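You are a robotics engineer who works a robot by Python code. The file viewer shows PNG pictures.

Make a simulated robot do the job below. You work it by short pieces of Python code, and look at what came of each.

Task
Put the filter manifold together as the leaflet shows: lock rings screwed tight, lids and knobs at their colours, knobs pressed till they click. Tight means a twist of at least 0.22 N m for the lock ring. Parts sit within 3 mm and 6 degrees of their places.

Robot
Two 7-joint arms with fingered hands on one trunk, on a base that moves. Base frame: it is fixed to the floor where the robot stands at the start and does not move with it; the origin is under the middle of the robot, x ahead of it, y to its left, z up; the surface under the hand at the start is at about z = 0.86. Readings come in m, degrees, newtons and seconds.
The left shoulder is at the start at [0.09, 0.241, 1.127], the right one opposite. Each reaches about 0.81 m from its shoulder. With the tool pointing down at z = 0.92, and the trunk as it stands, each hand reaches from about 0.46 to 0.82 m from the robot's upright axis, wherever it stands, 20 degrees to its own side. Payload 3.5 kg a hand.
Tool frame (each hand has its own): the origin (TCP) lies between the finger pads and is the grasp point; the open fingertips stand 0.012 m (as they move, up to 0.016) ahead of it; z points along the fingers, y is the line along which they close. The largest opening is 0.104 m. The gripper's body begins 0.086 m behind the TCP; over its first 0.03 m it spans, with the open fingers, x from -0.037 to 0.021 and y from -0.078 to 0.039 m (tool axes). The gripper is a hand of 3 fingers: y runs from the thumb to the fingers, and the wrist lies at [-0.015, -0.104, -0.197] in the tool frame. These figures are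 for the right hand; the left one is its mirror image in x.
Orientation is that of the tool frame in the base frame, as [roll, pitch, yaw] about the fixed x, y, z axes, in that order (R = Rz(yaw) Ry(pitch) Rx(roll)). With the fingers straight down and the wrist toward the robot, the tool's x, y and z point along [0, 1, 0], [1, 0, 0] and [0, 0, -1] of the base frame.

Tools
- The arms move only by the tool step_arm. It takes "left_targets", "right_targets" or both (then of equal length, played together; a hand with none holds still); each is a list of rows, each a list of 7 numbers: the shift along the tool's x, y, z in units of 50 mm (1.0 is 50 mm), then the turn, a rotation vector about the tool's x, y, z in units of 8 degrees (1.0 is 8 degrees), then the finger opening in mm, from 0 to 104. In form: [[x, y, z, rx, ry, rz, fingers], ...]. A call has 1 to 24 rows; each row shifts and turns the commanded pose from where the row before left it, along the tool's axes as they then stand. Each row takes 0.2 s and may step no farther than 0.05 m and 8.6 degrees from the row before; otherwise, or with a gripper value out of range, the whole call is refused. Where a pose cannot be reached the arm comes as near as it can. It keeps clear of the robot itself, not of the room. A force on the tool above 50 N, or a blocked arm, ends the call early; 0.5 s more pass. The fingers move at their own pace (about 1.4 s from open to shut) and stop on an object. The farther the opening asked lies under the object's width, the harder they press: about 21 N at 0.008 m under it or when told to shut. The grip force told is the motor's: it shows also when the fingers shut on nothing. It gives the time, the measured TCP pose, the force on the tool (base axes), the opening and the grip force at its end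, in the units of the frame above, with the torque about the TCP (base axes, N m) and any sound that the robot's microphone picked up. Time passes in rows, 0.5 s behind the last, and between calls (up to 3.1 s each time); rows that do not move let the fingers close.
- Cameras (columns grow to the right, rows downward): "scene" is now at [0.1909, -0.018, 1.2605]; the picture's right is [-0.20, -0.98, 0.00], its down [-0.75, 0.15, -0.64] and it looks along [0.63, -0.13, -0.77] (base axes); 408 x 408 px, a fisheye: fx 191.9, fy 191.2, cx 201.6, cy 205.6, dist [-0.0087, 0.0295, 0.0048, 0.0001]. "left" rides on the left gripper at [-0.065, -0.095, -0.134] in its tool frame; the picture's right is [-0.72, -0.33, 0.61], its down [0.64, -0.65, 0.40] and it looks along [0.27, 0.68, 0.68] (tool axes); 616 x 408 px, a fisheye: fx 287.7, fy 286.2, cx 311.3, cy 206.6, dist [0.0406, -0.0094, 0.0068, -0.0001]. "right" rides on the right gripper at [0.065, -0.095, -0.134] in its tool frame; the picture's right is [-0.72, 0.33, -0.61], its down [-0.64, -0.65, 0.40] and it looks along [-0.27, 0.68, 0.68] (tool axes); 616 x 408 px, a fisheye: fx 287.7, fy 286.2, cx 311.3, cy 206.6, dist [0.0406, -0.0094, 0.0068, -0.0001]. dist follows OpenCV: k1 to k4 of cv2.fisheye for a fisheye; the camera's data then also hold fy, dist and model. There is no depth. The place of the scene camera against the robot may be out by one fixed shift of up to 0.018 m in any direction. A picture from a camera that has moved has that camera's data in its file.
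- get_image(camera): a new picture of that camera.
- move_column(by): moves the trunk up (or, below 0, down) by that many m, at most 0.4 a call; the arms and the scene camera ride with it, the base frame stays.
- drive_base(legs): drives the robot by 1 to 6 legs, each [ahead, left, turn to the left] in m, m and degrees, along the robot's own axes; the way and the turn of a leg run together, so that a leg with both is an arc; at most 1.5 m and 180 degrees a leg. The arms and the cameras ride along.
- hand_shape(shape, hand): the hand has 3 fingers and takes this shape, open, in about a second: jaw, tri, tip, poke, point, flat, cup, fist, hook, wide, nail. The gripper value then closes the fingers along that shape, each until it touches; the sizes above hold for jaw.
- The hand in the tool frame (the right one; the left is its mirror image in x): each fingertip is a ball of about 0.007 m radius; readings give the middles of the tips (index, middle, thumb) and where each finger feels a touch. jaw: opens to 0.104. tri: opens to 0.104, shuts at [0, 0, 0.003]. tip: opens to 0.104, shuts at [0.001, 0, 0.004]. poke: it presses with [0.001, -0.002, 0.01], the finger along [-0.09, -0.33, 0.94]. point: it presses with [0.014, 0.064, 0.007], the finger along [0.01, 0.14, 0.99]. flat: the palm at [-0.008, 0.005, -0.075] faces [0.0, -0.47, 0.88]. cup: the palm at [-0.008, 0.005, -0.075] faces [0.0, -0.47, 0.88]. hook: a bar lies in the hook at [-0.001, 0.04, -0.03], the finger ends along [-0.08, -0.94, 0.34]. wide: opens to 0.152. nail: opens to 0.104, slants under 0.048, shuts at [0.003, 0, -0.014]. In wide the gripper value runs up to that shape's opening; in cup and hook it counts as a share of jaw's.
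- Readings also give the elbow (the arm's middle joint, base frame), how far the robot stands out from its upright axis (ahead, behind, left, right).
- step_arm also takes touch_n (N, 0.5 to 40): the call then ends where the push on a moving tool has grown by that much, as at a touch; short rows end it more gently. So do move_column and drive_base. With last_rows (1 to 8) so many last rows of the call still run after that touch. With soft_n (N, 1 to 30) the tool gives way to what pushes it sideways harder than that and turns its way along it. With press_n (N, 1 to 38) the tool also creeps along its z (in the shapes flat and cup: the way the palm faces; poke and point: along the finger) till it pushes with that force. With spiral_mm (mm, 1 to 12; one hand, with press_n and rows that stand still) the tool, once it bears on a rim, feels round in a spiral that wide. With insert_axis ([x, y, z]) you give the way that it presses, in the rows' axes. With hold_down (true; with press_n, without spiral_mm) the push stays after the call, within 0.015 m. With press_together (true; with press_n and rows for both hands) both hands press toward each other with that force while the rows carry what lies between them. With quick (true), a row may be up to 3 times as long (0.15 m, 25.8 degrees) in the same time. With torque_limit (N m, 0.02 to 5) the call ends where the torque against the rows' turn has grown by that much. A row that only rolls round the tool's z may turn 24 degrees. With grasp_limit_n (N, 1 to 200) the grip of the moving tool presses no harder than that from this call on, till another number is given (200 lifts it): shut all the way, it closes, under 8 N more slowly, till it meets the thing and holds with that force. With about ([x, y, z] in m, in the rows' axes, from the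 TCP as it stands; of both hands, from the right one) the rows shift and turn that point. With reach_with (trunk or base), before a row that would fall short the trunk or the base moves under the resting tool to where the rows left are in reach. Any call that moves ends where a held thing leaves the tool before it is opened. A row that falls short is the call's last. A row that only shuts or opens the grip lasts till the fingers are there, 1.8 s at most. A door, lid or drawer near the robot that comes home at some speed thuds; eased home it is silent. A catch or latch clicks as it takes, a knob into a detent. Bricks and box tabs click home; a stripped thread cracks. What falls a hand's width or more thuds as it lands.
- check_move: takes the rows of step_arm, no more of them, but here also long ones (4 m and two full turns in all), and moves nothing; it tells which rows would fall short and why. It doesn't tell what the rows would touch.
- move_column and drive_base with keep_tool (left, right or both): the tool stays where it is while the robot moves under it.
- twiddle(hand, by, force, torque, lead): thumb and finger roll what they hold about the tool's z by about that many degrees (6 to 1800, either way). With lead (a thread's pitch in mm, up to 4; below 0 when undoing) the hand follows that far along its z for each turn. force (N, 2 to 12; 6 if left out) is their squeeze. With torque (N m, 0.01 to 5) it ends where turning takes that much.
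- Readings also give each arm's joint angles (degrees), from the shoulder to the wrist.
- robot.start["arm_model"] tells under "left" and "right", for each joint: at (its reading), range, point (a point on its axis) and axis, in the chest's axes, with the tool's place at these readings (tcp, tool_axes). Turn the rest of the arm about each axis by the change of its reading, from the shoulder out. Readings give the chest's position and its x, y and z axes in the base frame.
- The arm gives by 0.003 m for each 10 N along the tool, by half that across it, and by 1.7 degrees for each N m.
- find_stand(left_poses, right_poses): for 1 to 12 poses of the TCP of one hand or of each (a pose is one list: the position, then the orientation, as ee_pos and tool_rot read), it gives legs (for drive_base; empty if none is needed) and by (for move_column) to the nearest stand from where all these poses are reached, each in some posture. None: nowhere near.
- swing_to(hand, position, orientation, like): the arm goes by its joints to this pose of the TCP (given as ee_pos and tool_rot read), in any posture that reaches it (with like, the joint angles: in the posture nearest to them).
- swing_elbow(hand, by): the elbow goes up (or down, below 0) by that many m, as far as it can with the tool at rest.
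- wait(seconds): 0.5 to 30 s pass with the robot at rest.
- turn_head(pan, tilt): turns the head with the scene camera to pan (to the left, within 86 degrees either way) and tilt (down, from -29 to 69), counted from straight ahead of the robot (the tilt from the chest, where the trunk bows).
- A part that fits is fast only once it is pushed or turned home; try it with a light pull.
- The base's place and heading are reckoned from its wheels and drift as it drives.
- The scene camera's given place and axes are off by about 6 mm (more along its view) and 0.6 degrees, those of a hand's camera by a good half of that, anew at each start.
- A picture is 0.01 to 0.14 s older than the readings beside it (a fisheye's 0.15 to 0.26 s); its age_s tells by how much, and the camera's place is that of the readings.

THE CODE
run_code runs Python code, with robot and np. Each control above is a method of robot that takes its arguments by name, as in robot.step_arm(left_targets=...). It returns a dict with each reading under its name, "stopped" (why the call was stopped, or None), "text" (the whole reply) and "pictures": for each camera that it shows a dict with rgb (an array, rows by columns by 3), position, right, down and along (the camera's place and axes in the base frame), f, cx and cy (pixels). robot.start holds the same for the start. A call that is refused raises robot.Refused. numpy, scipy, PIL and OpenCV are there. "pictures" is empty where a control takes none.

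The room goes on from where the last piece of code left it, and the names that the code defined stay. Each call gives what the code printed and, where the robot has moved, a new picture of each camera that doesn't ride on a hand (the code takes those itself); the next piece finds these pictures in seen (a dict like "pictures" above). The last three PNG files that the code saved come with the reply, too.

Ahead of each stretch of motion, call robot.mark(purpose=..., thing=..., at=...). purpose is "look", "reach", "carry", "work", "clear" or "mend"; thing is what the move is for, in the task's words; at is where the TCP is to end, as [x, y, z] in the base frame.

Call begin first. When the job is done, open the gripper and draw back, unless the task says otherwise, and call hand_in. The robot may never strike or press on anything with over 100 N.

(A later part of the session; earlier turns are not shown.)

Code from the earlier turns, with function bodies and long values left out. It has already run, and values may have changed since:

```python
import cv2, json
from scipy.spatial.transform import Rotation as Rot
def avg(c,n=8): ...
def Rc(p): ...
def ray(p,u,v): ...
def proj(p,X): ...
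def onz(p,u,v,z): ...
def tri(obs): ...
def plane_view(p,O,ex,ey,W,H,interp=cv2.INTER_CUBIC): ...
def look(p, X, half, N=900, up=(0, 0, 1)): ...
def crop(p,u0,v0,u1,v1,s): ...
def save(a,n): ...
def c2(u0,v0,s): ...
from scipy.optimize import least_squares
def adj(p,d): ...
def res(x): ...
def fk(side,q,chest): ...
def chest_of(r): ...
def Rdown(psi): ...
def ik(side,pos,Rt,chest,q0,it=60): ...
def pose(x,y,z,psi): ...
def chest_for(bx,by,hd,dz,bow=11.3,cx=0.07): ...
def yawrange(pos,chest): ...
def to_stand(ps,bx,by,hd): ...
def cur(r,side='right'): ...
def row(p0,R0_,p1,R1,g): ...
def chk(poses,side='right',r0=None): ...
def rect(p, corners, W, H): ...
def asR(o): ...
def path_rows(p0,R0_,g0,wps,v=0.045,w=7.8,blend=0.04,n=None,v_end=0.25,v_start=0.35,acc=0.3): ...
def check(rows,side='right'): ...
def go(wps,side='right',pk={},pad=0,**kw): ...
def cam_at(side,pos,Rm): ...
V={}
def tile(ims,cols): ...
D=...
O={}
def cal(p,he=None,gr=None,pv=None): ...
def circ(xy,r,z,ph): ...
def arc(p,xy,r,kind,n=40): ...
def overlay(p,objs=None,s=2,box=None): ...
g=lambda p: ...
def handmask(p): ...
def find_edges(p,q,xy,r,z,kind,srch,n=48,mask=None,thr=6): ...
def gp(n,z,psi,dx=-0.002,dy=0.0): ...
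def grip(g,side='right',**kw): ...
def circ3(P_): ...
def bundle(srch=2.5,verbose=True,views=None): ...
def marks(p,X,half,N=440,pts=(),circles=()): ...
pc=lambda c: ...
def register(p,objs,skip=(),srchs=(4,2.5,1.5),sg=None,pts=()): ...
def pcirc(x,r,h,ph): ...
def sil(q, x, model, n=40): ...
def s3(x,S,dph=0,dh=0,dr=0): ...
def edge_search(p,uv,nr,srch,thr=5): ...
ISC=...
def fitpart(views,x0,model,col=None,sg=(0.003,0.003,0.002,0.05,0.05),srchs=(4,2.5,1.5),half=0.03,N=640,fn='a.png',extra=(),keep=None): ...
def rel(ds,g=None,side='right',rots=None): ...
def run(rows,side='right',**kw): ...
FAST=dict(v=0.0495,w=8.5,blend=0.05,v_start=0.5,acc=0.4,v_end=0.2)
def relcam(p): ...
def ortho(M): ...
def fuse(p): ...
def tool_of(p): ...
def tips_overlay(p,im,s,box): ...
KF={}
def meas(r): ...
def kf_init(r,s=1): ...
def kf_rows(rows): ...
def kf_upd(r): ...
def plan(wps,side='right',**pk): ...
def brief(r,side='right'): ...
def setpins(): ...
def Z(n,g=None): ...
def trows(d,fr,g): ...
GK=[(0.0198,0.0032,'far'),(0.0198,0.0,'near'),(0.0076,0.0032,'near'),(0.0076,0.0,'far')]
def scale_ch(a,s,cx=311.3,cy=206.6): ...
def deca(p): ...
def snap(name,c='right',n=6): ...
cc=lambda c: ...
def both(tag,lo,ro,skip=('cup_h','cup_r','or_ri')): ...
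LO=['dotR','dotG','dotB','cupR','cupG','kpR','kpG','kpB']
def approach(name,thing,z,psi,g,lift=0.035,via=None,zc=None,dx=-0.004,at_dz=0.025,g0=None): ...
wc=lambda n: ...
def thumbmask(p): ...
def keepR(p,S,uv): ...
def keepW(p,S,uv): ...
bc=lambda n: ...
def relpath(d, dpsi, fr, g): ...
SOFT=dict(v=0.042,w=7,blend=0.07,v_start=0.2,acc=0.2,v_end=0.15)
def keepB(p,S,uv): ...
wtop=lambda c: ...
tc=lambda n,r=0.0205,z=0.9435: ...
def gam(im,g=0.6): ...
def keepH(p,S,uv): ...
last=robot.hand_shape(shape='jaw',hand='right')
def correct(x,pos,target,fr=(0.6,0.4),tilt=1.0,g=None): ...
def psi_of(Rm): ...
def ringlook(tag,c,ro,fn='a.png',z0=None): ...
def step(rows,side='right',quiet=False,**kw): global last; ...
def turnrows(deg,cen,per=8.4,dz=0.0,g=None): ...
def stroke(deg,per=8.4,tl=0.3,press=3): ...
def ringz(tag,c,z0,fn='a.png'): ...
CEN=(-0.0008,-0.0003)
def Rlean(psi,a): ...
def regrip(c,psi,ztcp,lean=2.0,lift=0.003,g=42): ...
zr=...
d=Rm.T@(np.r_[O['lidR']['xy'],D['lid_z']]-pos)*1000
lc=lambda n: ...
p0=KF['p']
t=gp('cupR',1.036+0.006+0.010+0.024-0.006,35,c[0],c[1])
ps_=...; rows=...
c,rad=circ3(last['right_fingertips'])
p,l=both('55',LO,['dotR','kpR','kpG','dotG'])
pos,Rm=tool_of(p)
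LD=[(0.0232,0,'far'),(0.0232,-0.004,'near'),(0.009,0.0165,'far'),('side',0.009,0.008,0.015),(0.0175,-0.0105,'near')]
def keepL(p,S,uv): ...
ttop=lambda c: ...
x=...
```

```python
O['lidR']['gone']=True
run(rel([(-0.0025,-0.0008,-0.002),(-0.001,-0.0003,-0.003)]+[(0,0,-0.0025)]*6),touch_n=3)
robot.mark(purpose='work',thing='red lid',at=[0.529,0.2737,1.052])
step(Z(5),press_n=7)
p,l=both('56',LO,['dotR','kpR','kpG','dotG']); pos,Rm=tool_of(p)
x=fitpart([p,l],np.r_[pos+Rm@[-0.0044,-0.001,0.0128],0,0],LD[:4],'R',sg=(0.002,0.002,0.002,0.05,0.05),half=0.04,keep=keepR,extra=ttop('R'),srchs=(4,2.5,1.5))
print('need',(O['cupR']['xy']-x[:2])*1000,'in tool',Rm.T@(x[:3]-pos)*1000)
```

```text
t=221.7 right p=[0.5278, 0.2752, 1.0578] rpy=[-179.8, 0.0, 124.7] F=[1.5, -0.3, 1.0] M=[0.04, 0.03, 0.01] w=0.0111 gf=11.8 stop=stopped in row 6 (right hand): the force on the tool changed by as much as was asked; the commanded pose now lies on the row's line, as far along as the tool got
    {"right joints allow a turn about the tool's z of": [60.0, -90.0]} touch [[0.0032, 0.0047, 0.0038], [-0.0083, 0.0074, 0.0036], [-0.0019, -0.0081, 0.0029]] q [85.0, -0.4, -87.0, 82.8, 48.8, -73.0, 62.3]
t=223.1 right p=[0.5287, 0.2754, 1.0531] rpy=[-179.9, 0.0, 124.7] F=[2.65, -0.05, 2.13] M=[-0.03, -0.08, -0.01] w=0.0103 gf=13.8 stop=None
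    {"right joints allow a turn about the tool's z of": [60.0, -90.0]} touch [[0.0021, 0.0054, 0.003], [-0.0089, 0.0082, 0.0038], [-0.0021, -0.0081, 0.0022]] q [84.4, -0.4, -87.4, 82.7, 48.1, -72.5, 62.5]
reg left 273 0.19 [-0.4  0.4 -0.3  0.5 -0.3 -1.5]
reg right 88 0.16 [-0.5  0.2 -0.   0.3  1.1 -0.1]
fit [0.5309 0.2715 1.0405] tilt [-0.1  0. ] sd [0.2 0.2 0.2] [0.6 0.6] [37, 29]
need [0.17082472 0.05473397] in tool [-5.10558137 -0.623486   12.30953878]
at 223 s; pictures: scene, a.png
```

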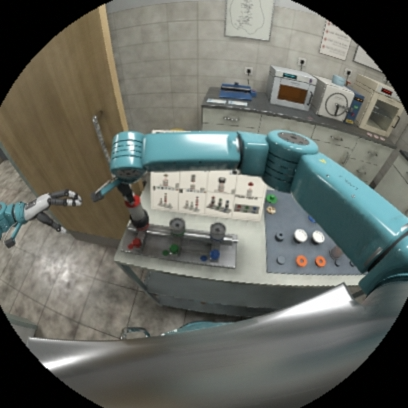

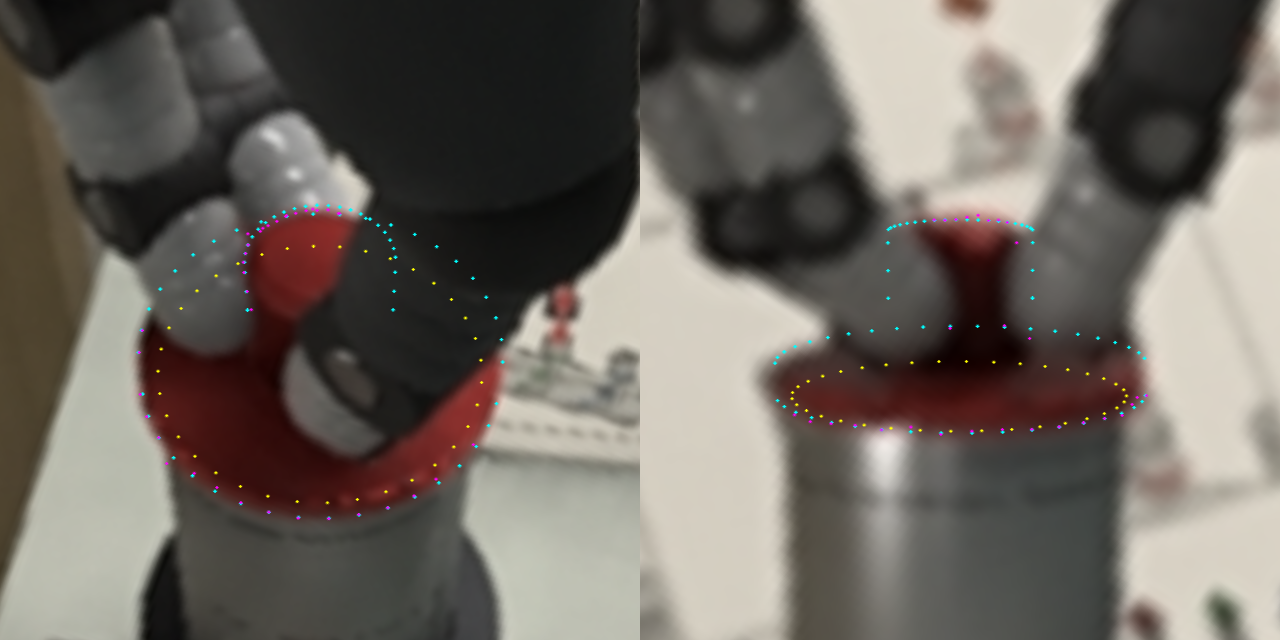

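```python
step(Z(6),press_n=10)
p,l=both('57',LO,['dotR','kpR','kpG','dotG']); pos,Rm=tool_of(p)
x=fitpart([p,l],np.r_[pos+Rm@[-0.0044,-0.001,0.0118],0,0],LD[:4],'R',sg=(0.002,0.002,0.002,0.05,0.05),half=0.04,keep=keepR,extra=ttop('R'),srchs=(4,2.5,1.5))
```

```text
t=224.4 right p=[0.5287, 0.2756, 1.0526] rpy=[179.8, 0.0, 124.8] F=[2.84, -0.33, 8.77] M=[-0.04, -0.04, -0.02] w=0.0104 gf=14.0 stop=None
    {"right joints allow a turn about the tool's z of": [60.0, -90.0]} touch [[0.0023, 0.0052, 0.0031], [-0.0097, 0.0073, 0.0041], [-0.0021, -0.0074, 0.0023]] q [84.3, -0.4, -87.4, 82.6, 47.8, -72.4, 62.6]
reg left 268 0.2 [-0.3  0.4 -0.3  0.6 -0.1 -1.1]
reg right 87 0.16 [-0.6  0.1 -0.1  0.1  1.1 -0.3]
fit [0.5311 0.2714 1.0405] tilt [-0.1 -0.4] sd [0.2 0.1 0.2] [0.6 0.5] [37, 28]
at 224 s; pictures: scene, a.png
```

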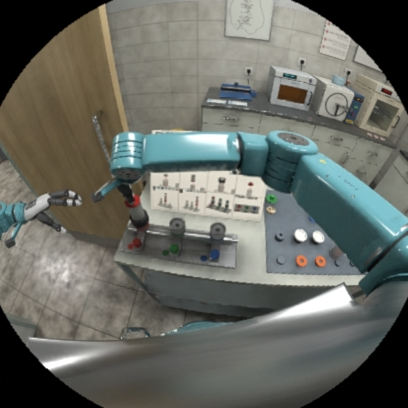

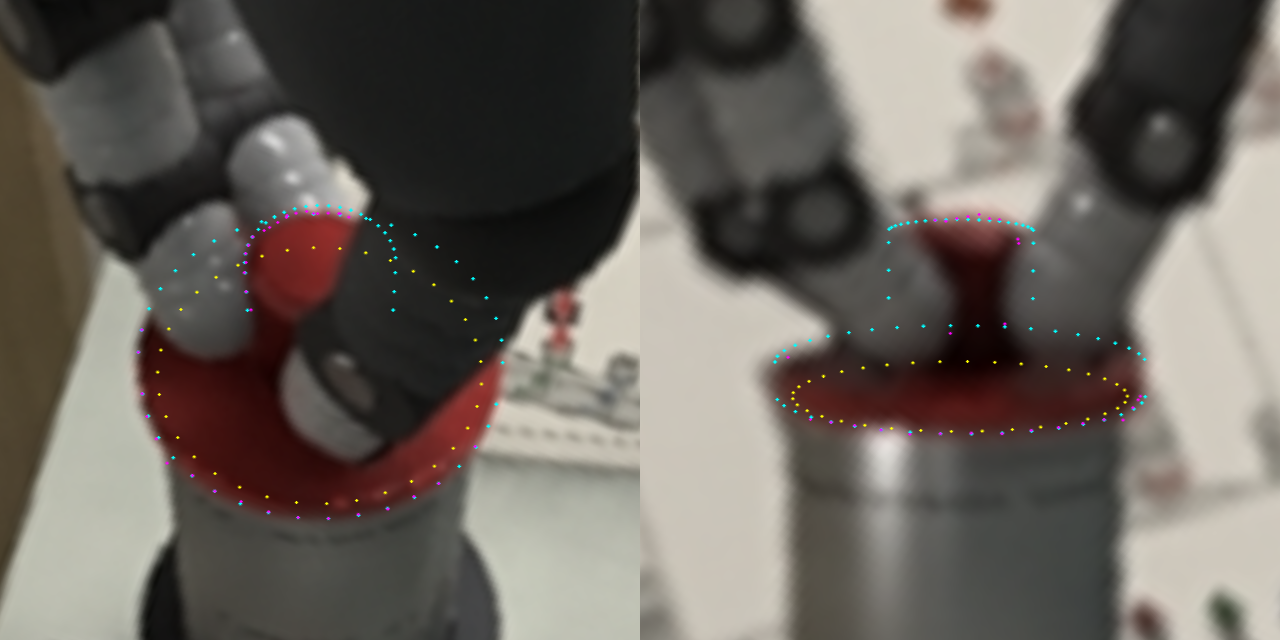

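```python
robot.mark(purpose='clear',thing='red lid',at=[0.529,0.2755,1.085])
step(rel([(0,0,0.003)],g=20)+Z(1,34))
approach('or2','gasket',0.905,35,56,via=[((0.48,0.0,1.03),35,50)],zc=0.95,dx=-0.002,at_dz=0.022,lift=0.04)
def hover(tag,name,zkey,objs):
    p=snap('R'+tag); register(p,objs,skip=['cup_h','cup_r'],srchs=(6,3,1.5)); pos,Rm=tool_of(p)
    d=Rm.T@(np.r_[O[name]['xy'],D[zkey]]-pos)*1000; print(name,'in tool',d.round(1))
    save(overlay(p,[n for n in O if not O[n].get('gone')]),'b.png'); return p,pos,Rm,d
p,pos,Rm,d=hover('58','or2','or_z',['or2','or3','wh3','kpB','cupB'])
x=fitpart([p],np.r_[O['or2']['xy'],0.877,0,0],GK[:2],'O',sg=(0.003,0.003,0.0003,0.002,0.002),N=700,half=0.035)
d=Rm.T@(x[:3]+[0,0,0.0032]-pos)*1000; print(d)
```

```text
t=226.1 right p=[0.5284, 0.2752, 1.0507] rpy=[-179.8, 0.0, 124.8] F=[-0.2, 0.3, -0.7] M=[-0.01, 0.01, 0.0] w=0.0371 gf=0.0 stop=None
    {"right joints allow a turn about the tool's z of": [60.0, -90.0]} touch None q [84.2, -0.5, -87.4, 82.6, 48.0, -72.5, 62.5]
    off cmd [-0.2  0.3 -1.1] [ 0.01 -0.    0.07]
15 rows
t=229.8 right p=[0.3881, -0.2592, 0.9033] rpy=[179.8, -0.2, 125.3] F=[-0.12, 0.14, -0.21] M=[-0.01, -0.03, -0.04] w=0.0544 gf=0.1 stop=None
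    {"right joints allow a turn about the tool's z of": [120.0, 0.0]} touch None q [64.9, 101.6, -113.2, 127.7, 22.4, -13.2, 44.0]
    off cmd [-2.4 -0.5 -2.2] [ 0.19 -0.05  0.31]
reg right 118 0.17 [ 0.9 -0.4 -0.2 -1.   0.3 -1.1]
or2 in tool [-2.7  1.2 23. ]
fit [ 0.3917 -0.2602  0.8771] tilt [ 0. -0.] sd [0.3 0.2 0.3] [0.1 0.1] [31]
[-2.44991837  0.97386506 22.83241687]
at 230 s; pictures: scene, b.png, a.png
```

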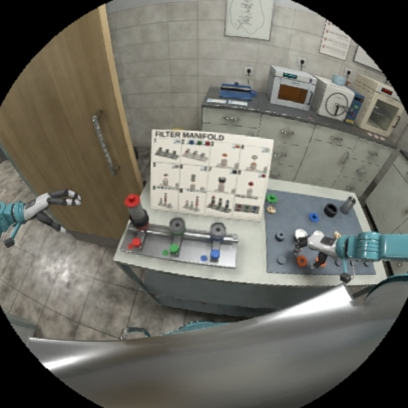

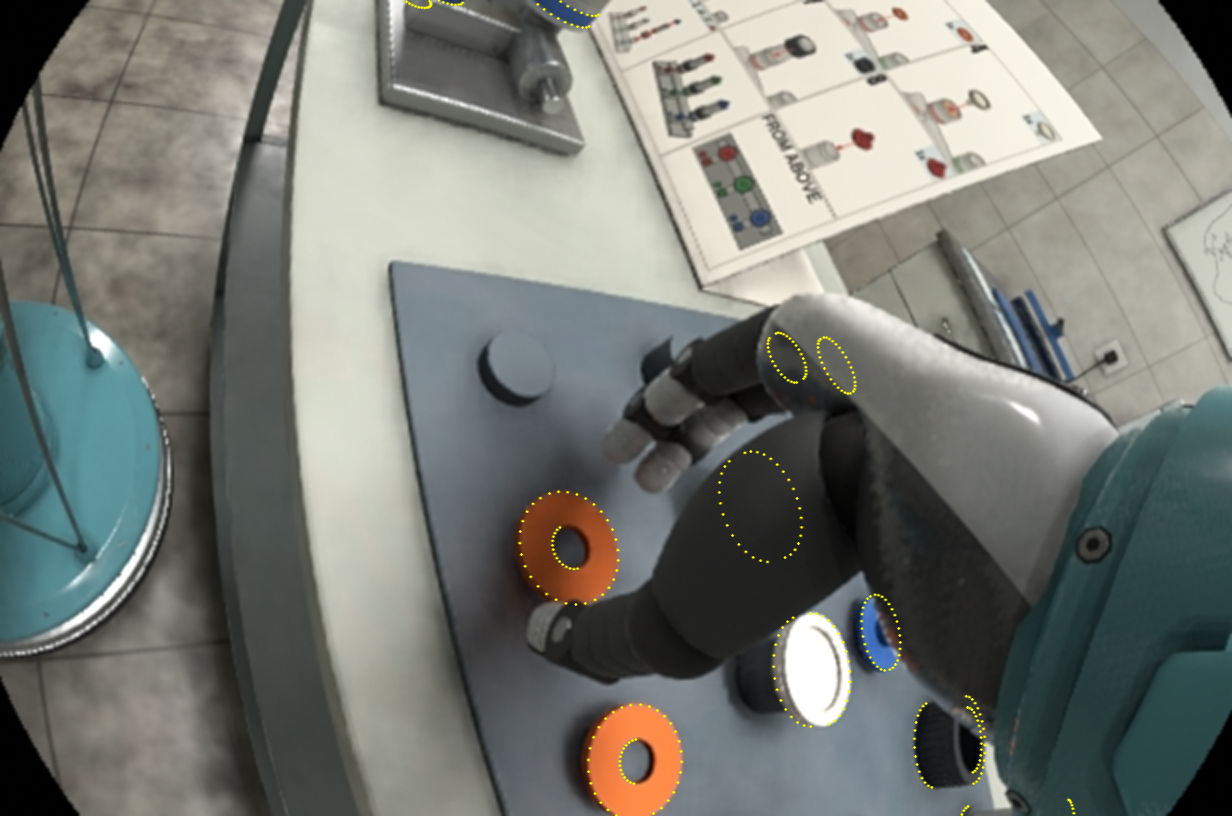

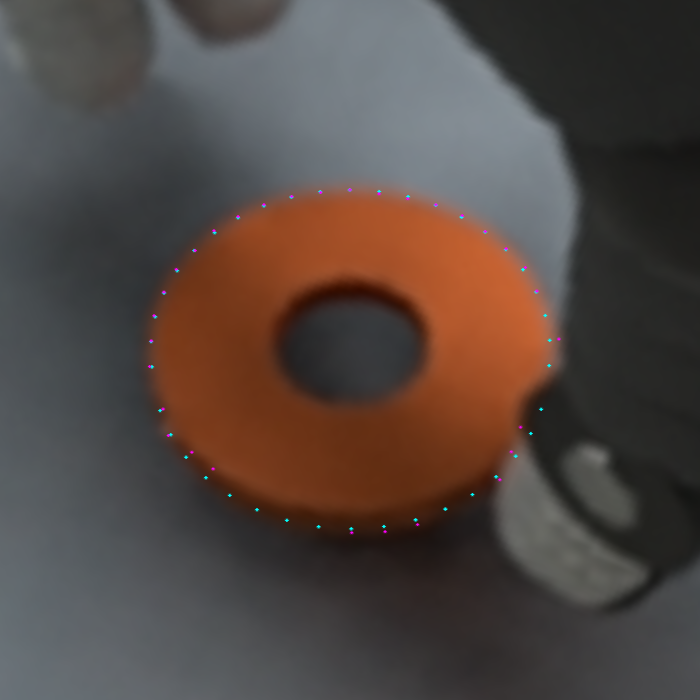

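```python
run(trows((d[0]+2,d[1]+0.2,d[2]-2.5),[0.5,0.35,0.15],52)+Z(1,26),grasp_limit_n=8)
c,rad=circ3(last['right_fingertips']); print(last['right_fingertips'],c,rad); assert 0.022<rad<0.028 and all(t is not None for t in last['right_touch'])
O['or2']['gone']=True
p0=KF['p']; t=gp('cupG',0.973,35,c[0],c[1])
rows,ps_=plan([(p0+[0.004,0,0.06],35,26),((0.455,-0.05,0.99),35,26),(t+[-0.003,-0.02,0.02],35,26),(t,35,26)],**FAST); print(len(rows),check(rows))
robot.mark(purpose='carry',thing='gasket',at=(t-[0,0,0.008]).tolist())
run(rows+Z(2)); c,rad=circ3(last['right_fingertips']); print(t,c)
ROG=['dotG','cupG','kpG','kpR','dotR']
p,l=both('59',LO,ROG); pos,Rm=tool_of(p)
x=fitpart([p,l],np.r_[pos+Rm@[c[0],c[1],0.0055],0,0],GK[:2],'O',extra=cc('G')[:2],half=0.04)
print('need',(O['cupG']['xy']-x[:2])*1000,'in tool',Rm.T@(x[:3]-pos)*1000,pos)
save(overlay(p,[n for n in O if not O[n].get('gone')]),'b.png')
```

```text
t=231.9 right p=[0.3918, -0.2582, 0.884] rpy=[179.8, -0.2, 125.3] F=[0.4, 0.6, -0.4] M=[0.02, 0.01, 0.01] w=0.0353 gf=5.6 stop=None
    {"right joints allow a turn about the tool's z of": [120.0, 0.0]} touch [[0.0043, 0.0194, 0.003], [-0.0082, 0.0196, 0.0046], [0.0002, -0.019, 0.004]] q [71.7, 98.4, -122.1, 124.4, 13.1, -12.7, 52.7]
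    off cmd [1.4 0.1 0.6] [ 0.05 -0.02  0.26]
[[0.0056, 0.0241, 0.0042], [-0.011, 0.0253, 0.004], [0.0001, -0.0249, 0.0034]] [-0.00445518  0.00041997] 0.02572645618027029
12 every row is in reach
t=234.1 right p=[0.4645, -0.0187, 0.989] rpy=[-179.9, -0.1, 125.2] F=[-0.3, 0.6, 0.5] M=[0.03, 0.04, -0.02] w=0.024 gf=7.7 stop=stopped in row 9 (right hand): the held thing left the tool; the commanded pose is now the measured one
    {"right joints allow a turn about the tool's z of": [100.0, -230.0], 'heard': 'thud'} touch None q [73.2, 57.9, -92.8, 135.6, 35.2, -64.1, 63.3]
[0.50733364 0.1509088  0.973     ] [-0.00564241  0.00183184]
reg left 267 0.2 [ 0.2  2.6 -1.4  1.8  1.8  1.5]
reg right 143 0.28 [ 1.2  0.7  0.1 -0.4 -0.8 -2.1]
fit [ 0.4711 -0.0209  0.9838] tilt [0. 0.] sd [3. 3. 2.] [2.9 2.9] [0, 0]
need [ 39.1417121  168.44156538] in tool [-5.64241173  1.83183582  5.5       ] [ 0.4663635  -0.01737426  0.98934965]
at 234 s; pictures: scene, a.png, b.png
```

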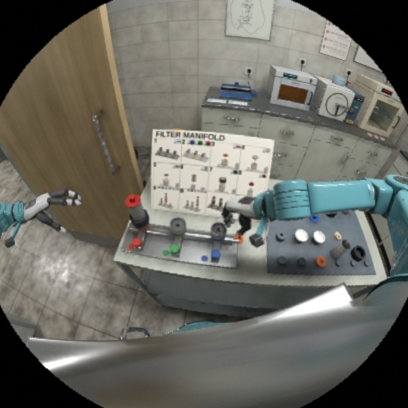

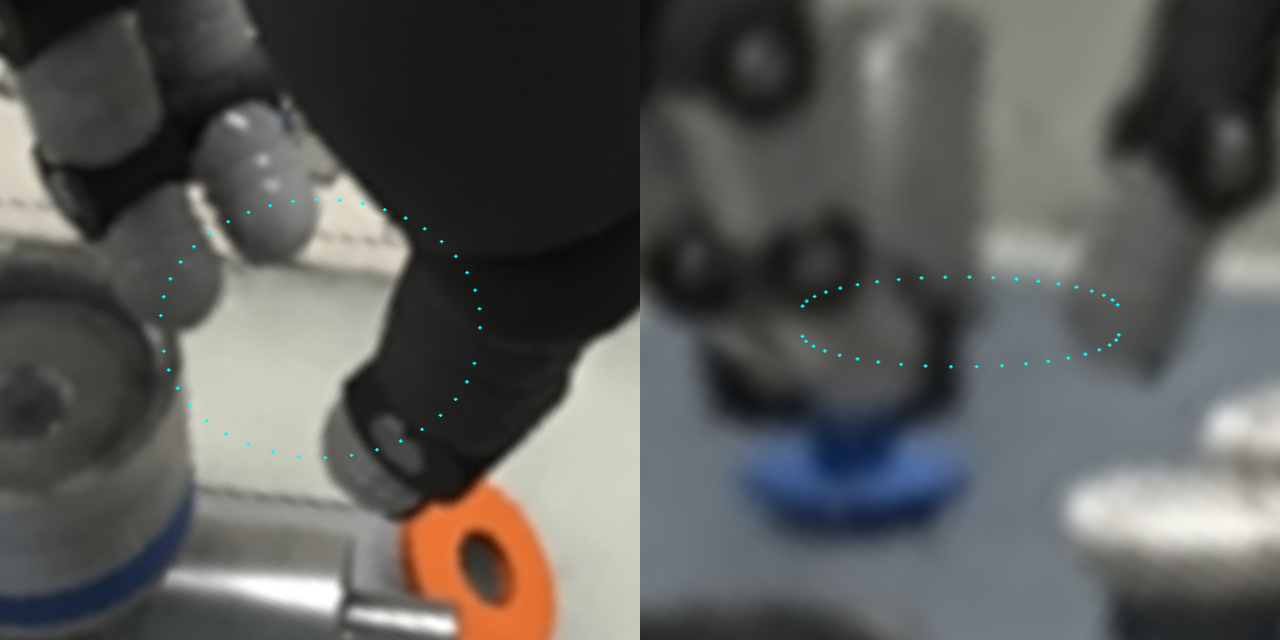

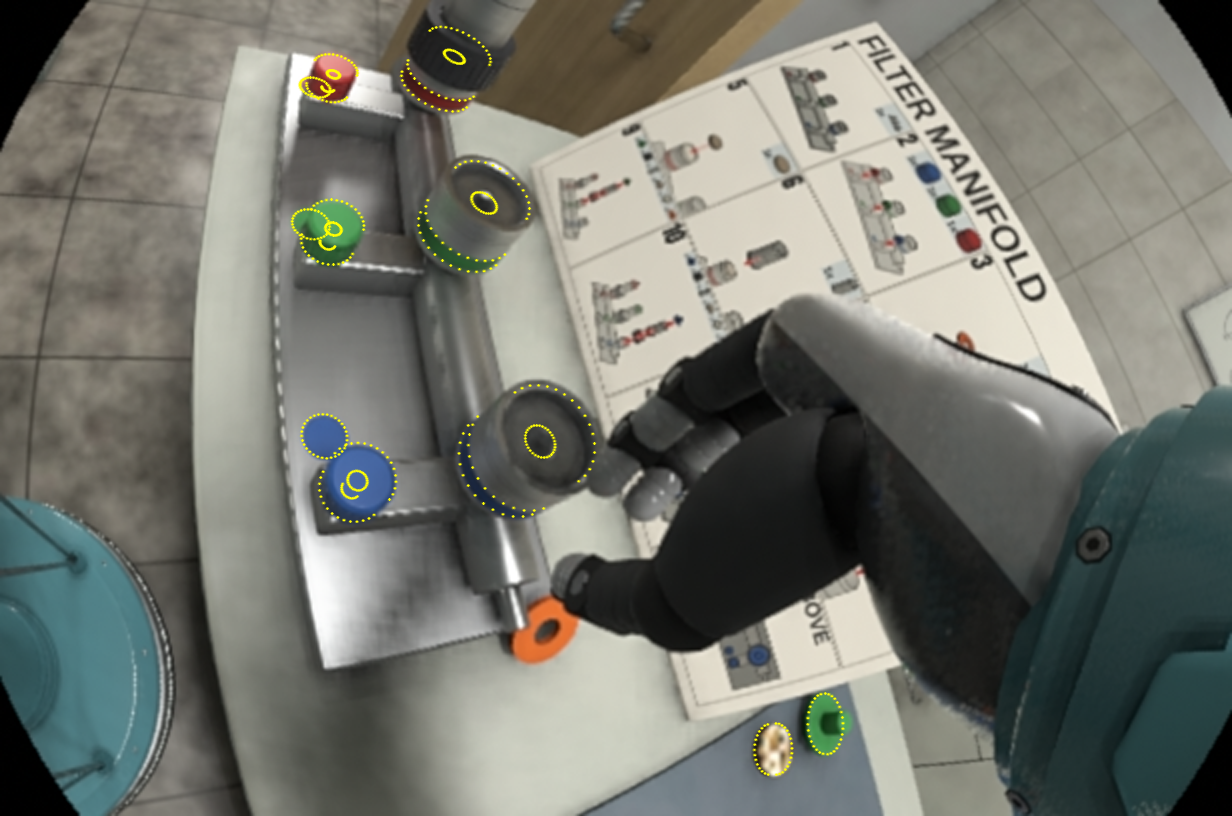

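```python
last=robot.wait(seconds=0.5); kf_init(last,1.5)
p,l=both('60',['dotR','dotG','dotB','cupR','cupG','kpR','kpG','kpB'],['dotB','cupB','kpB','cupG','kpG','kpR'])
s=snap('S60','scene'); 
m=ISC['O'](p['rgbf'].reshape(-1,3)).reshape(408,616); m[:280]=0; m[:,320:]=0; yy,xx=np.nonzero(m); print(xx.mean(),yy.mean())
X=onz(cal(p),xx.mean(),yy.mean(),0.871); print(X)
save(tile([marks(p,X,0.05,660),marks(l,X,0.05,660),look(s,X,0.08,660)],2),'a.png')
```

```text
reg left 272 0.19 [-0.8  0.2 -0.2 -0.1  1.2 -1.7]
reg right 202 0.22 [-0.1 -0.4 -0.2  0.4  2.1  0.2]
249.179706601467 320.7506112469438
[ 0.47480761 -0.04903021  0.871     ]
at 235 s; pictures: scene, a.png
```

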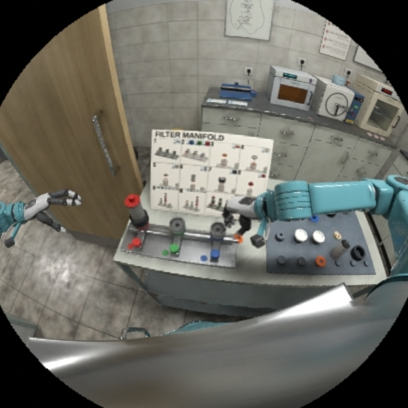

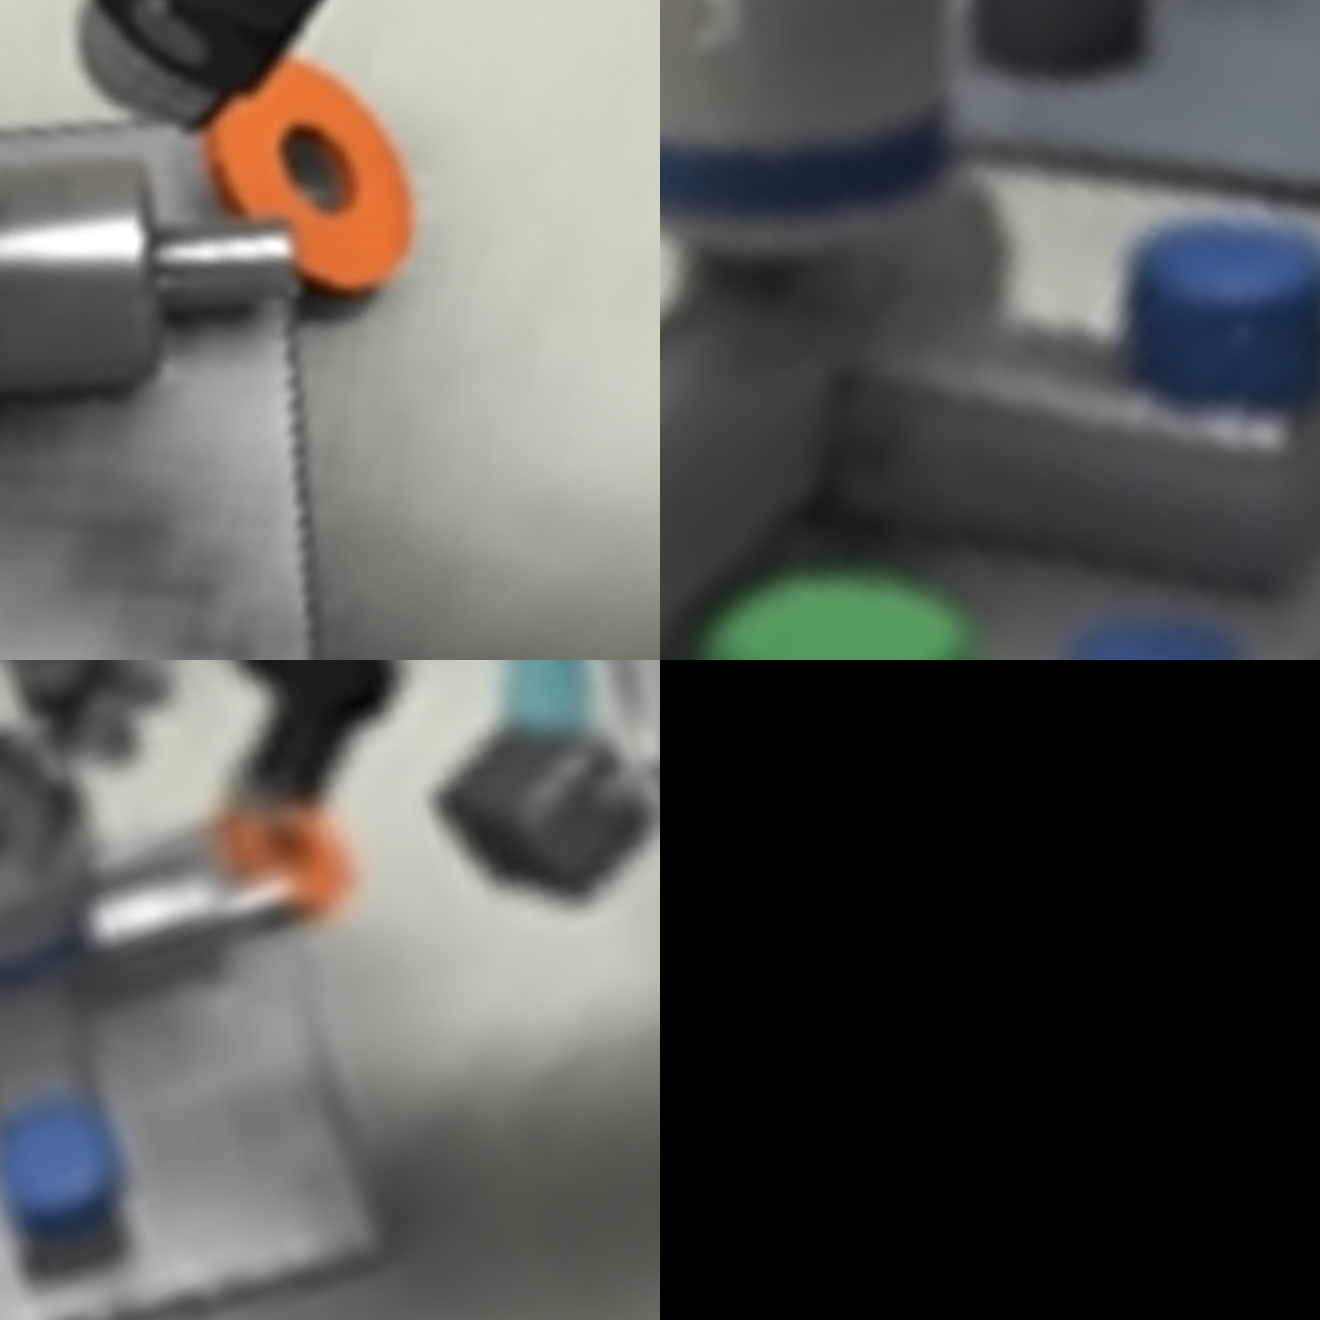

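```python
q=cal(p)
def unmark(q,X,half,N,u,v):
    d=np.asarray(X,float)-q['position']; Ld=np.linalg.norm(d); d/=Ld; r=np.cross(d,(0,0,1)); r/=np.linalg.norm(r); dn=np.cross(d,r)
    return proj(q,np.asarray(X)+(r*(u-N/2)+dn*(v-N/2))*2*half/N)
Xg=onz(q,*unmark(q,X,0.05,660,315,172),0.875); print(Xg)
from skimage import measure
```

```text
[ 0.50012662 -0.05296314  0.875     ]
Traceback (most recent call last):
  File "code87", line 7, in <module>
    from skimage import measure
ModuleNotFoundError: No module named 'skimage'
at 235 s; pictures: none, as the robot has not moved
```

```python
big=marks(p,Xg,0.035,1000); save(big,'a.png')
a=big.astype(float); mk=((a[...,0]-a[...,2])>70).astype(np.uint8)
cs,_=cv2.findContours(mk,cv2.RETR_CCOMP,cv2.CHAIN_APPROX_NONE); cs=sorted(cs,key=len,reverse=True)[:2]
for c_ in cs: print(len(c_),cv2.fitEllipse(c_))
im=big.copy(); cv2.drawContours(im,cs,-1,(0,255,255),1); save(im,'a.png')
save(tile([marks(V[v],(0.49,-0.04,0.88),0.06,660) for v in ['R15','R21','R44','R0']],2),'b.png')
```

```text
1400 ((499.1175537109375, 501.2862243652344), (374.63592529296875, 564.0288696289062), 141.7332305908203)
426 ((495.36541748046875, 495.219482421875), (98.73281860351562, 190.81997680664062), 151.60858154296875)
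at 235 s; pictures: a.png, b.png
```

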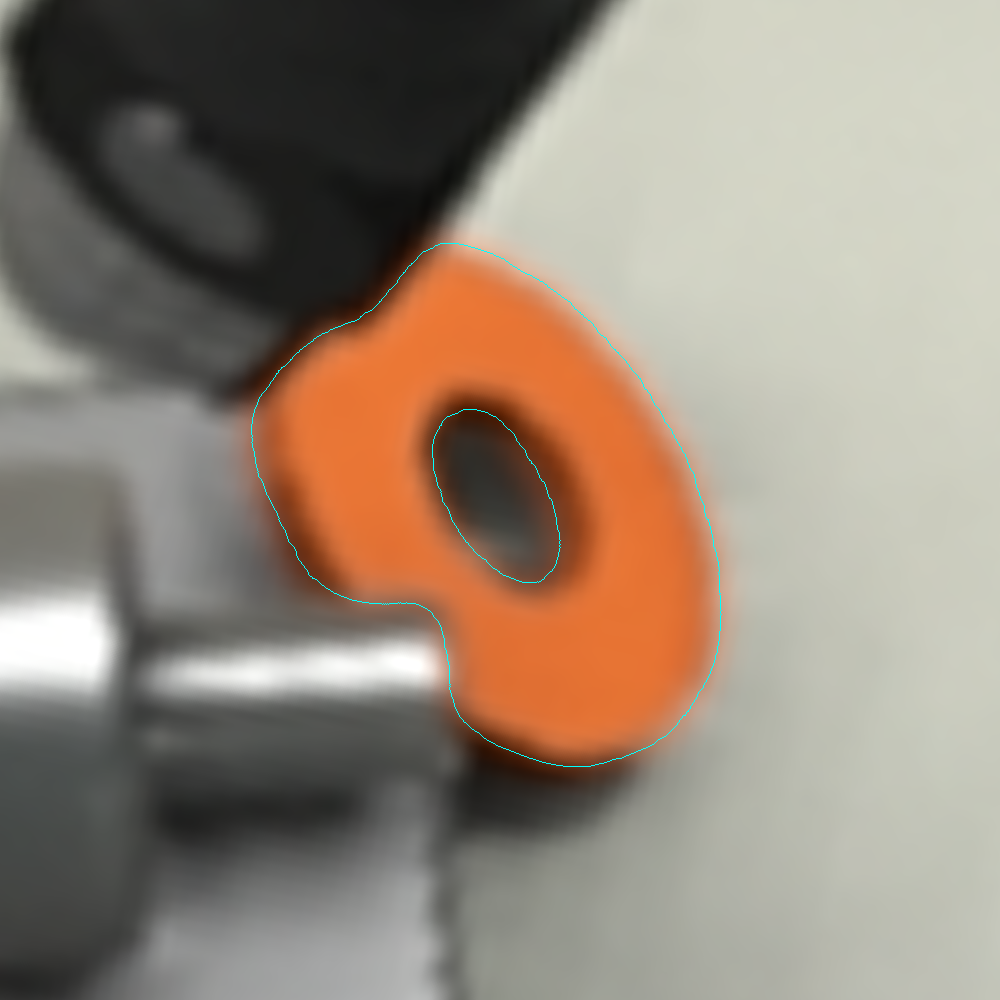

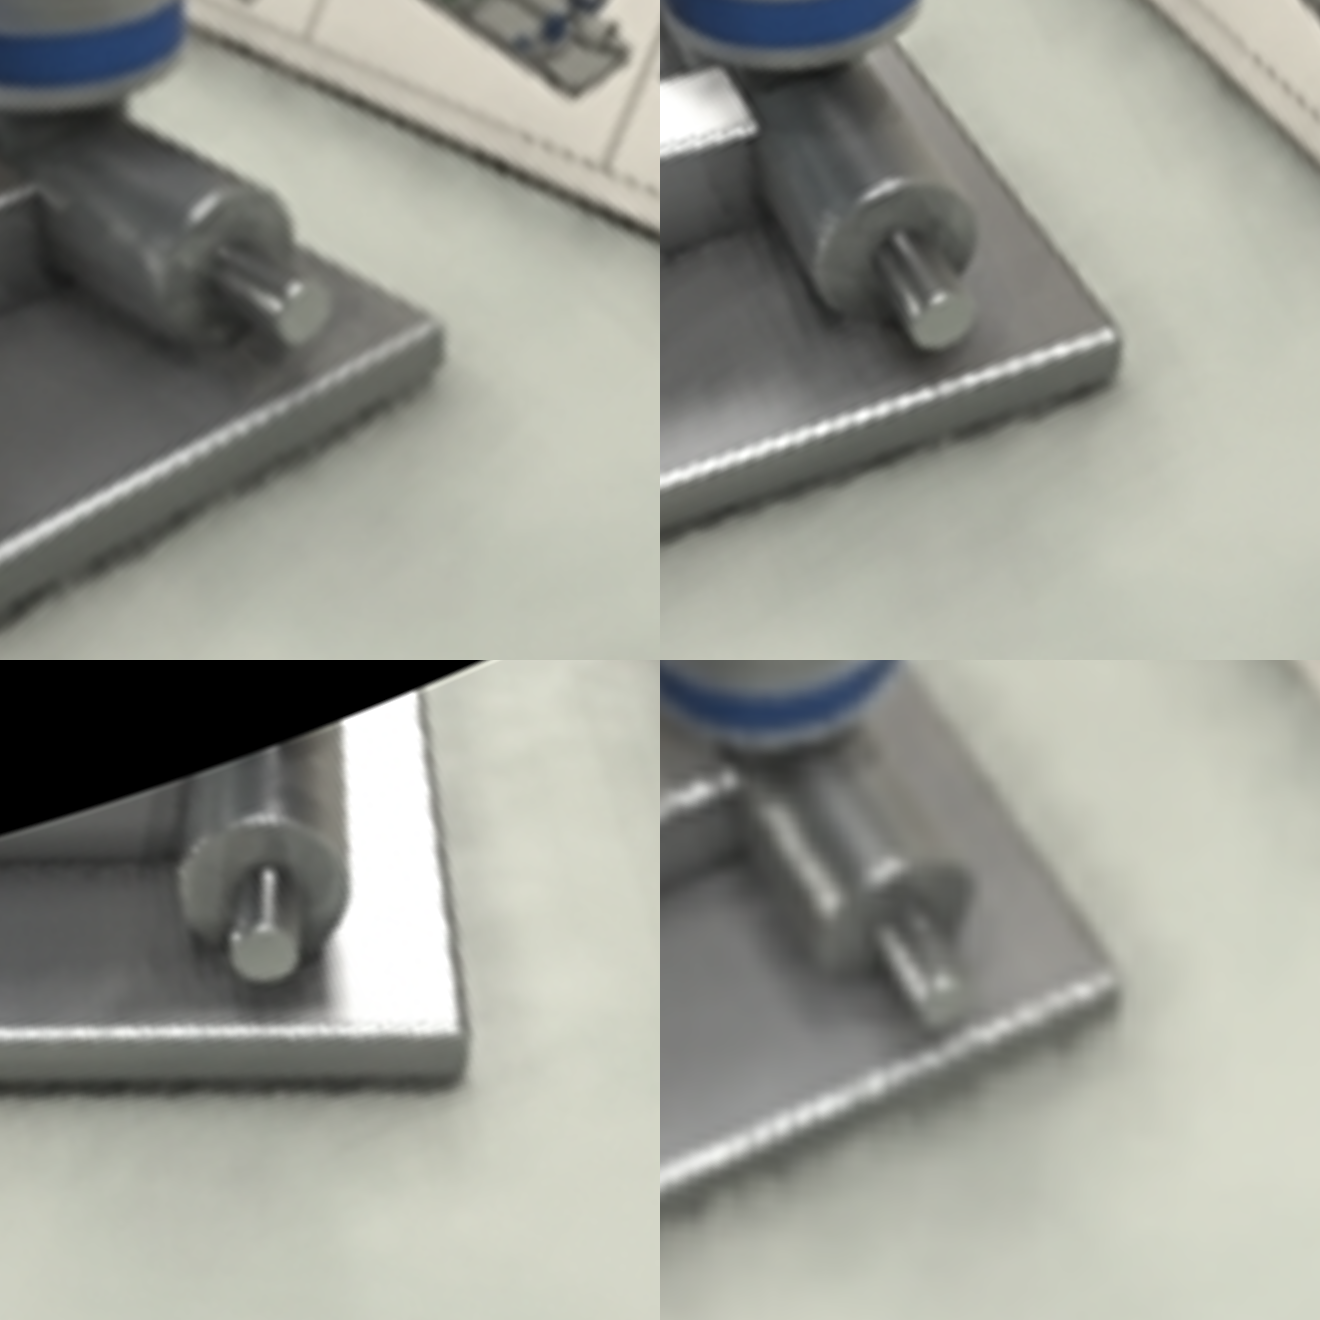

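```python
C0=(0.49,-0.04,0.88)
def tp(obs):
    o=[(cal(V[v]),*unmark(cal(V[v]),C0,0.06,660,u%660,w%660)) for v,u,w in obs]; return tri(o)
print('corner top',*tp([('R15',441,324),('R21',1118,334),('R44',465,1030),('R0',1116,980)]))
print('corner bottom',*tp([('R15',440,368),('R21',1117,376),('R44',463,1080)]))
print('nozzle end',*tp([('R15',302,317),('R21',942,322),('R44',266,953),('R0',942,1000)]))
print('pipe end',*tp([('R15',225,265),('R21',898,255),('R44',267,890)]))
# gasket
top_out=[(450,248),(520,272),(580,312),(640,380),(685,460),(712,540),(716,620),(700,690),(660,738),(590,755),(520,742),(470,712),(345,580),(310,510),(286,440),(285,390)]
top_in=[(422,440),(435,400),(470,385),(520,400),(565,445),(591,510),(585,565),(545,596),(495,580),(455,535),(432,490)]
def gfit(x0):
    def f(x):
        n=Rot.from_rotvec([x[3],x[4],0]).as_matrix()[:,2]; out=[]
        for pts,r in ((top_out,0.0198),(top_in,0.0077)):
            for u,v in pts:
                d=ray(q,*unmark(q,Xg,0.035,1000,u,v)); P_=q['position']+d*((x[:3]-q['position'])@n)/(d@n); out.append((np.linalg.norm(P_-x[:3])-r)/0.0004)
        low=x[2]-0.0198*np.hypot(n[0],n[1])-0.0032*n[2]
        return np.r_[out,(low-0.864)/0.001]
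    so=least_squares(f,x0,x_scale=[1e-3]*3+[0.05]*2); x=so.x; n=Rot.from_rotvec([x[3],x[4],0]).as_matrix()[:,2]
    print(x[:3].round(4),'n',n.round(3),'tilt',np.degrees(np.arccos(n[2])).round(1),'down toward az',np.degrees(np.arctan2(n[1],n[0])).round(0),'cost',so.cost.round(1),'low res',so.fun[-1].round(1)); return x,n
xg,ng=gfit(np.r_[Xg,0.5,0.0]); gfit(np.r_[Xg,-0.5,-1.0])
```

```text
corner top [ 0.51304581 -0.04875974  0.87353556] [array([ 0.1, -0.4]), array([-0.1, -0. ]), array([-0.5,  0.4]), array([ 0.2, -0.1])]
corner bottom [ 0.51336587 -0.04911798  0.86278723] [array([-0. ,  0.1]), array([ 0. , -0.2]), array([-0.,  0.])]
nozzle end [ 0.4777612  -0.04282301  0.89065938] [array([ 0.2, -0.7]), array([-0.2, -0.2]), array([-0.6,  0.7]), array([ 0.3, -0.1])]
pipe end [ 0.48100764 -0.02350094  0.89170651] [array([0. , 0.4]), array([ 0.3, -0.9]), array([-0.4,  0.4])]
[ 0.4982 -0.0532  0.8794] n [-0.108 -0.646  0.756] tilt 40.9 down toward az -99.0 cost 5.6 low res 0.0
[ 0.4956 -0.0518  0.8831] n [-0.523  0.8    0.293] tilt 73.0 down toward az 123.0 cost 47.1 low res -0.8
at 235 s; pictures: none, as the robot has not moved
```

```python
axm=O['cupR']['xy']-O['cupB']['xy']; axm/=np.linalg.norm(axm); axm3=np.r_[axm,0]; edir=np.array([axm[1],-axm[0],0]); corner=np.array([0.5131,-0.0488,0.8740])
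def gpose(x): return x[:3],Rot.from_rotvec([x[3],x[4],0]).as_matrix()[:,2]
def gfit(x0,obs,cons=(0.001,0.001)):
    def f(x):
        c,n=gpose(x); out=[]
        for qq,uv,r,h in obs:
            d=ray(qq,*uv); c2=c+n*h; P_=qq['position']+d*((c2-qq['position'])@n)/(d@n); out.append((np.linalg.norm(P_-c2)-r)/0.0004)
        low=c[2]-0.0198*np.hypot(n[0],n[1])-0.0032*n[2]
        gaps=[(c-0.0032*n-(corner-edir*s))@n for s in (0.001,0.032)]
        return np.r_[out,(low-0.863)/cons[0],np.array(gaps)/cons[1]]
    so=least_squares(f,x0,x_scale=[1e-3]*3+[0.05]*2); x=so.x; c,n=gpose(x)
    print(c.round(4),'n',n.round(3),'tilt',np.degrees(np.arccos(n[2])).round(1),'down toward az',np.degrees(np.arctan2(n[1],n[0])).round(0),'cost',so.cost.round(1),'cons mm',(so.fun[-3:]*[cons[0],cons[1],cons[1]]*1000).round(1)); return x
obs=[(q,unmark(q,Xg,0.035,1000,u,v),r,0) for pts,r in ((top_out,0.0198),(top_in,0.0077)) for u,v in pts]
xa=gfit(xg,obs,(0.0005,0.0005)); xb=gfit(xg,obs,(0.0005,0.05)); xc=gfit(xg,obs,(0.05,0.05))
def drawg(pp,x,X,half=0.035,N=660,extra=()):
    qq=cal(pp); im=look(qq,X,half,N).copy(); d=np.asarray(X)-qq['position']; Ld=np.linalg.norm(d); d/=Ld; r=np.cross(d,(0,0,1)); r/=np.linalg.norm(r); dn=np.cross(d,r)
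    ph=np.linspace(0,2*np.pi,48); pts=[pcirc(x,0.0198,0,ph),pcirc(x,0.0077,0,ph[::2]),pcirc(x,0.0198,-0.0032,ph),corner-np.linspace(0,0.06,30)[:,None]*edir]+list(extra)
    for P_,col in zip(pts,[(0,255,255),(0,255,255),(0,0,255),(255,255,0)]+[(255,0,255)]*9):
        e=P_-qq['position']; e=e/(e@d)[...,None]*Ld
        for u,v in np.stack([e@r,e@dn],-1)/(2*half/N)+N/2: cv2.circle(im,(int(u*16),int(v*16)),16,col,-1,cv2.LINE_AA,4)
    return im
save(tile([drawg(p,x_,Xg) for x_ in (xa,xb)],2),'a.png')
```

```text
[ 0.5007 -0.0537  0.875 ] n [-0.114 -0.623  0.773] tilt 39.3 down toward az -100.0 cost 42.2 cons mm [-3.   2.1  1.8]
[ 0.4987 -0.0533  0.8784] n [-0.11  -0.643  0.758] tilt 40.7 down toward az -100.0 cost 5.7 cons mm [0.  4.6 4.6]
[ 0.4981 -0.0532  0.8794] n [-0.108 -0.646  0.756] tilt 40.9 down toward az -99.0 cost 5.7 cons mm [1.  5.3 5.4]
at 235 s; pictures: a.png
```

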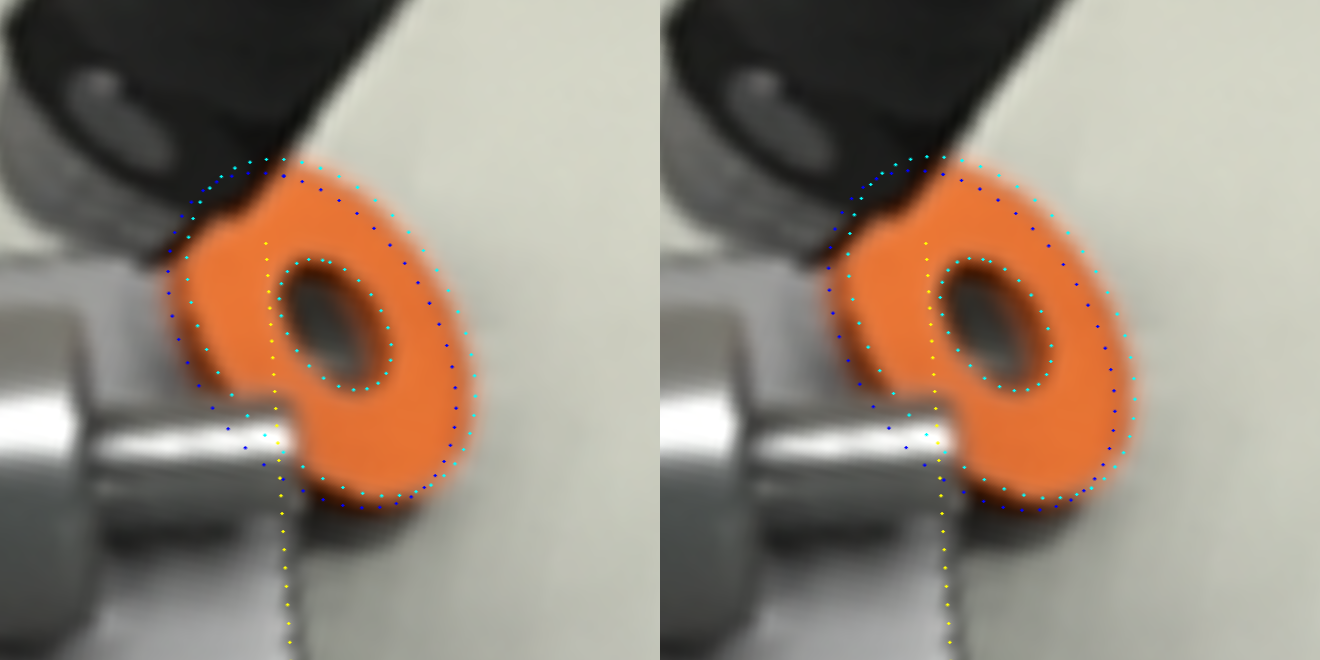

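```python
import inspect
print(FAST, SOFT)
print(brief(last))
```

```text
{'v': 0.0495, 'w': 8.5, 'blend': 0.05, 'v_start': 0.5, 'acc': 0.4, 'v_end': 0.2} {'v': 0.042, 'w': 7, 'blend': 0.07, 'v_start': 0.2, 'acc': 0.2, 'v_end': 0.15}
t=234.6 right p=[0.4653, -0.018, 0.9895] rpy=[-179.8, -0.1, 125.2] F=[0.41, 0.15, -0.45] M=[0.02, 0.01, -0.03] w=0.0243 gf=0.1 stop=None
    {} touch None q [73.2, 58.0, -92.9, 135.7, 35.2, -64.0, 63.3]
None
at 235 s; pictures: none, as the robot has not moved
```

```python
pr=snap('Rfall2'); ps=snap('Sfall2','scene')
print(list(V.keys())[-12:])
X=np.array([0.499,-0.0535,0.877])
save(pr['rgb'].astype(np.uint8),'a.png')
save(tile([look(cal(pr),X,0.06,700),look(cal(ps),X,0.06,700)],2),'b.png')
print(xg, corner, edir)
print(cal(pr)['position'], ps['position'])
```

```text
['R56', 'L56', 'R57', 'L57', 'R58', 'R59', 'L59', 'R60', 'L60', 'S60', 'Rfall2', 'Sfall2']
[ 0.49815065 -0.05316509  0.87939143  0.70401717 -0.11733255] [ 0.5131 -0.0488  0.874 ] [ 0.98593348 -0.16713816  0.        ]
[ 0.35038901 -0.01745495  1.12682196] [0.1959 0.0768 1.4278]
at 235 s; pictures: a.png, b.png
```

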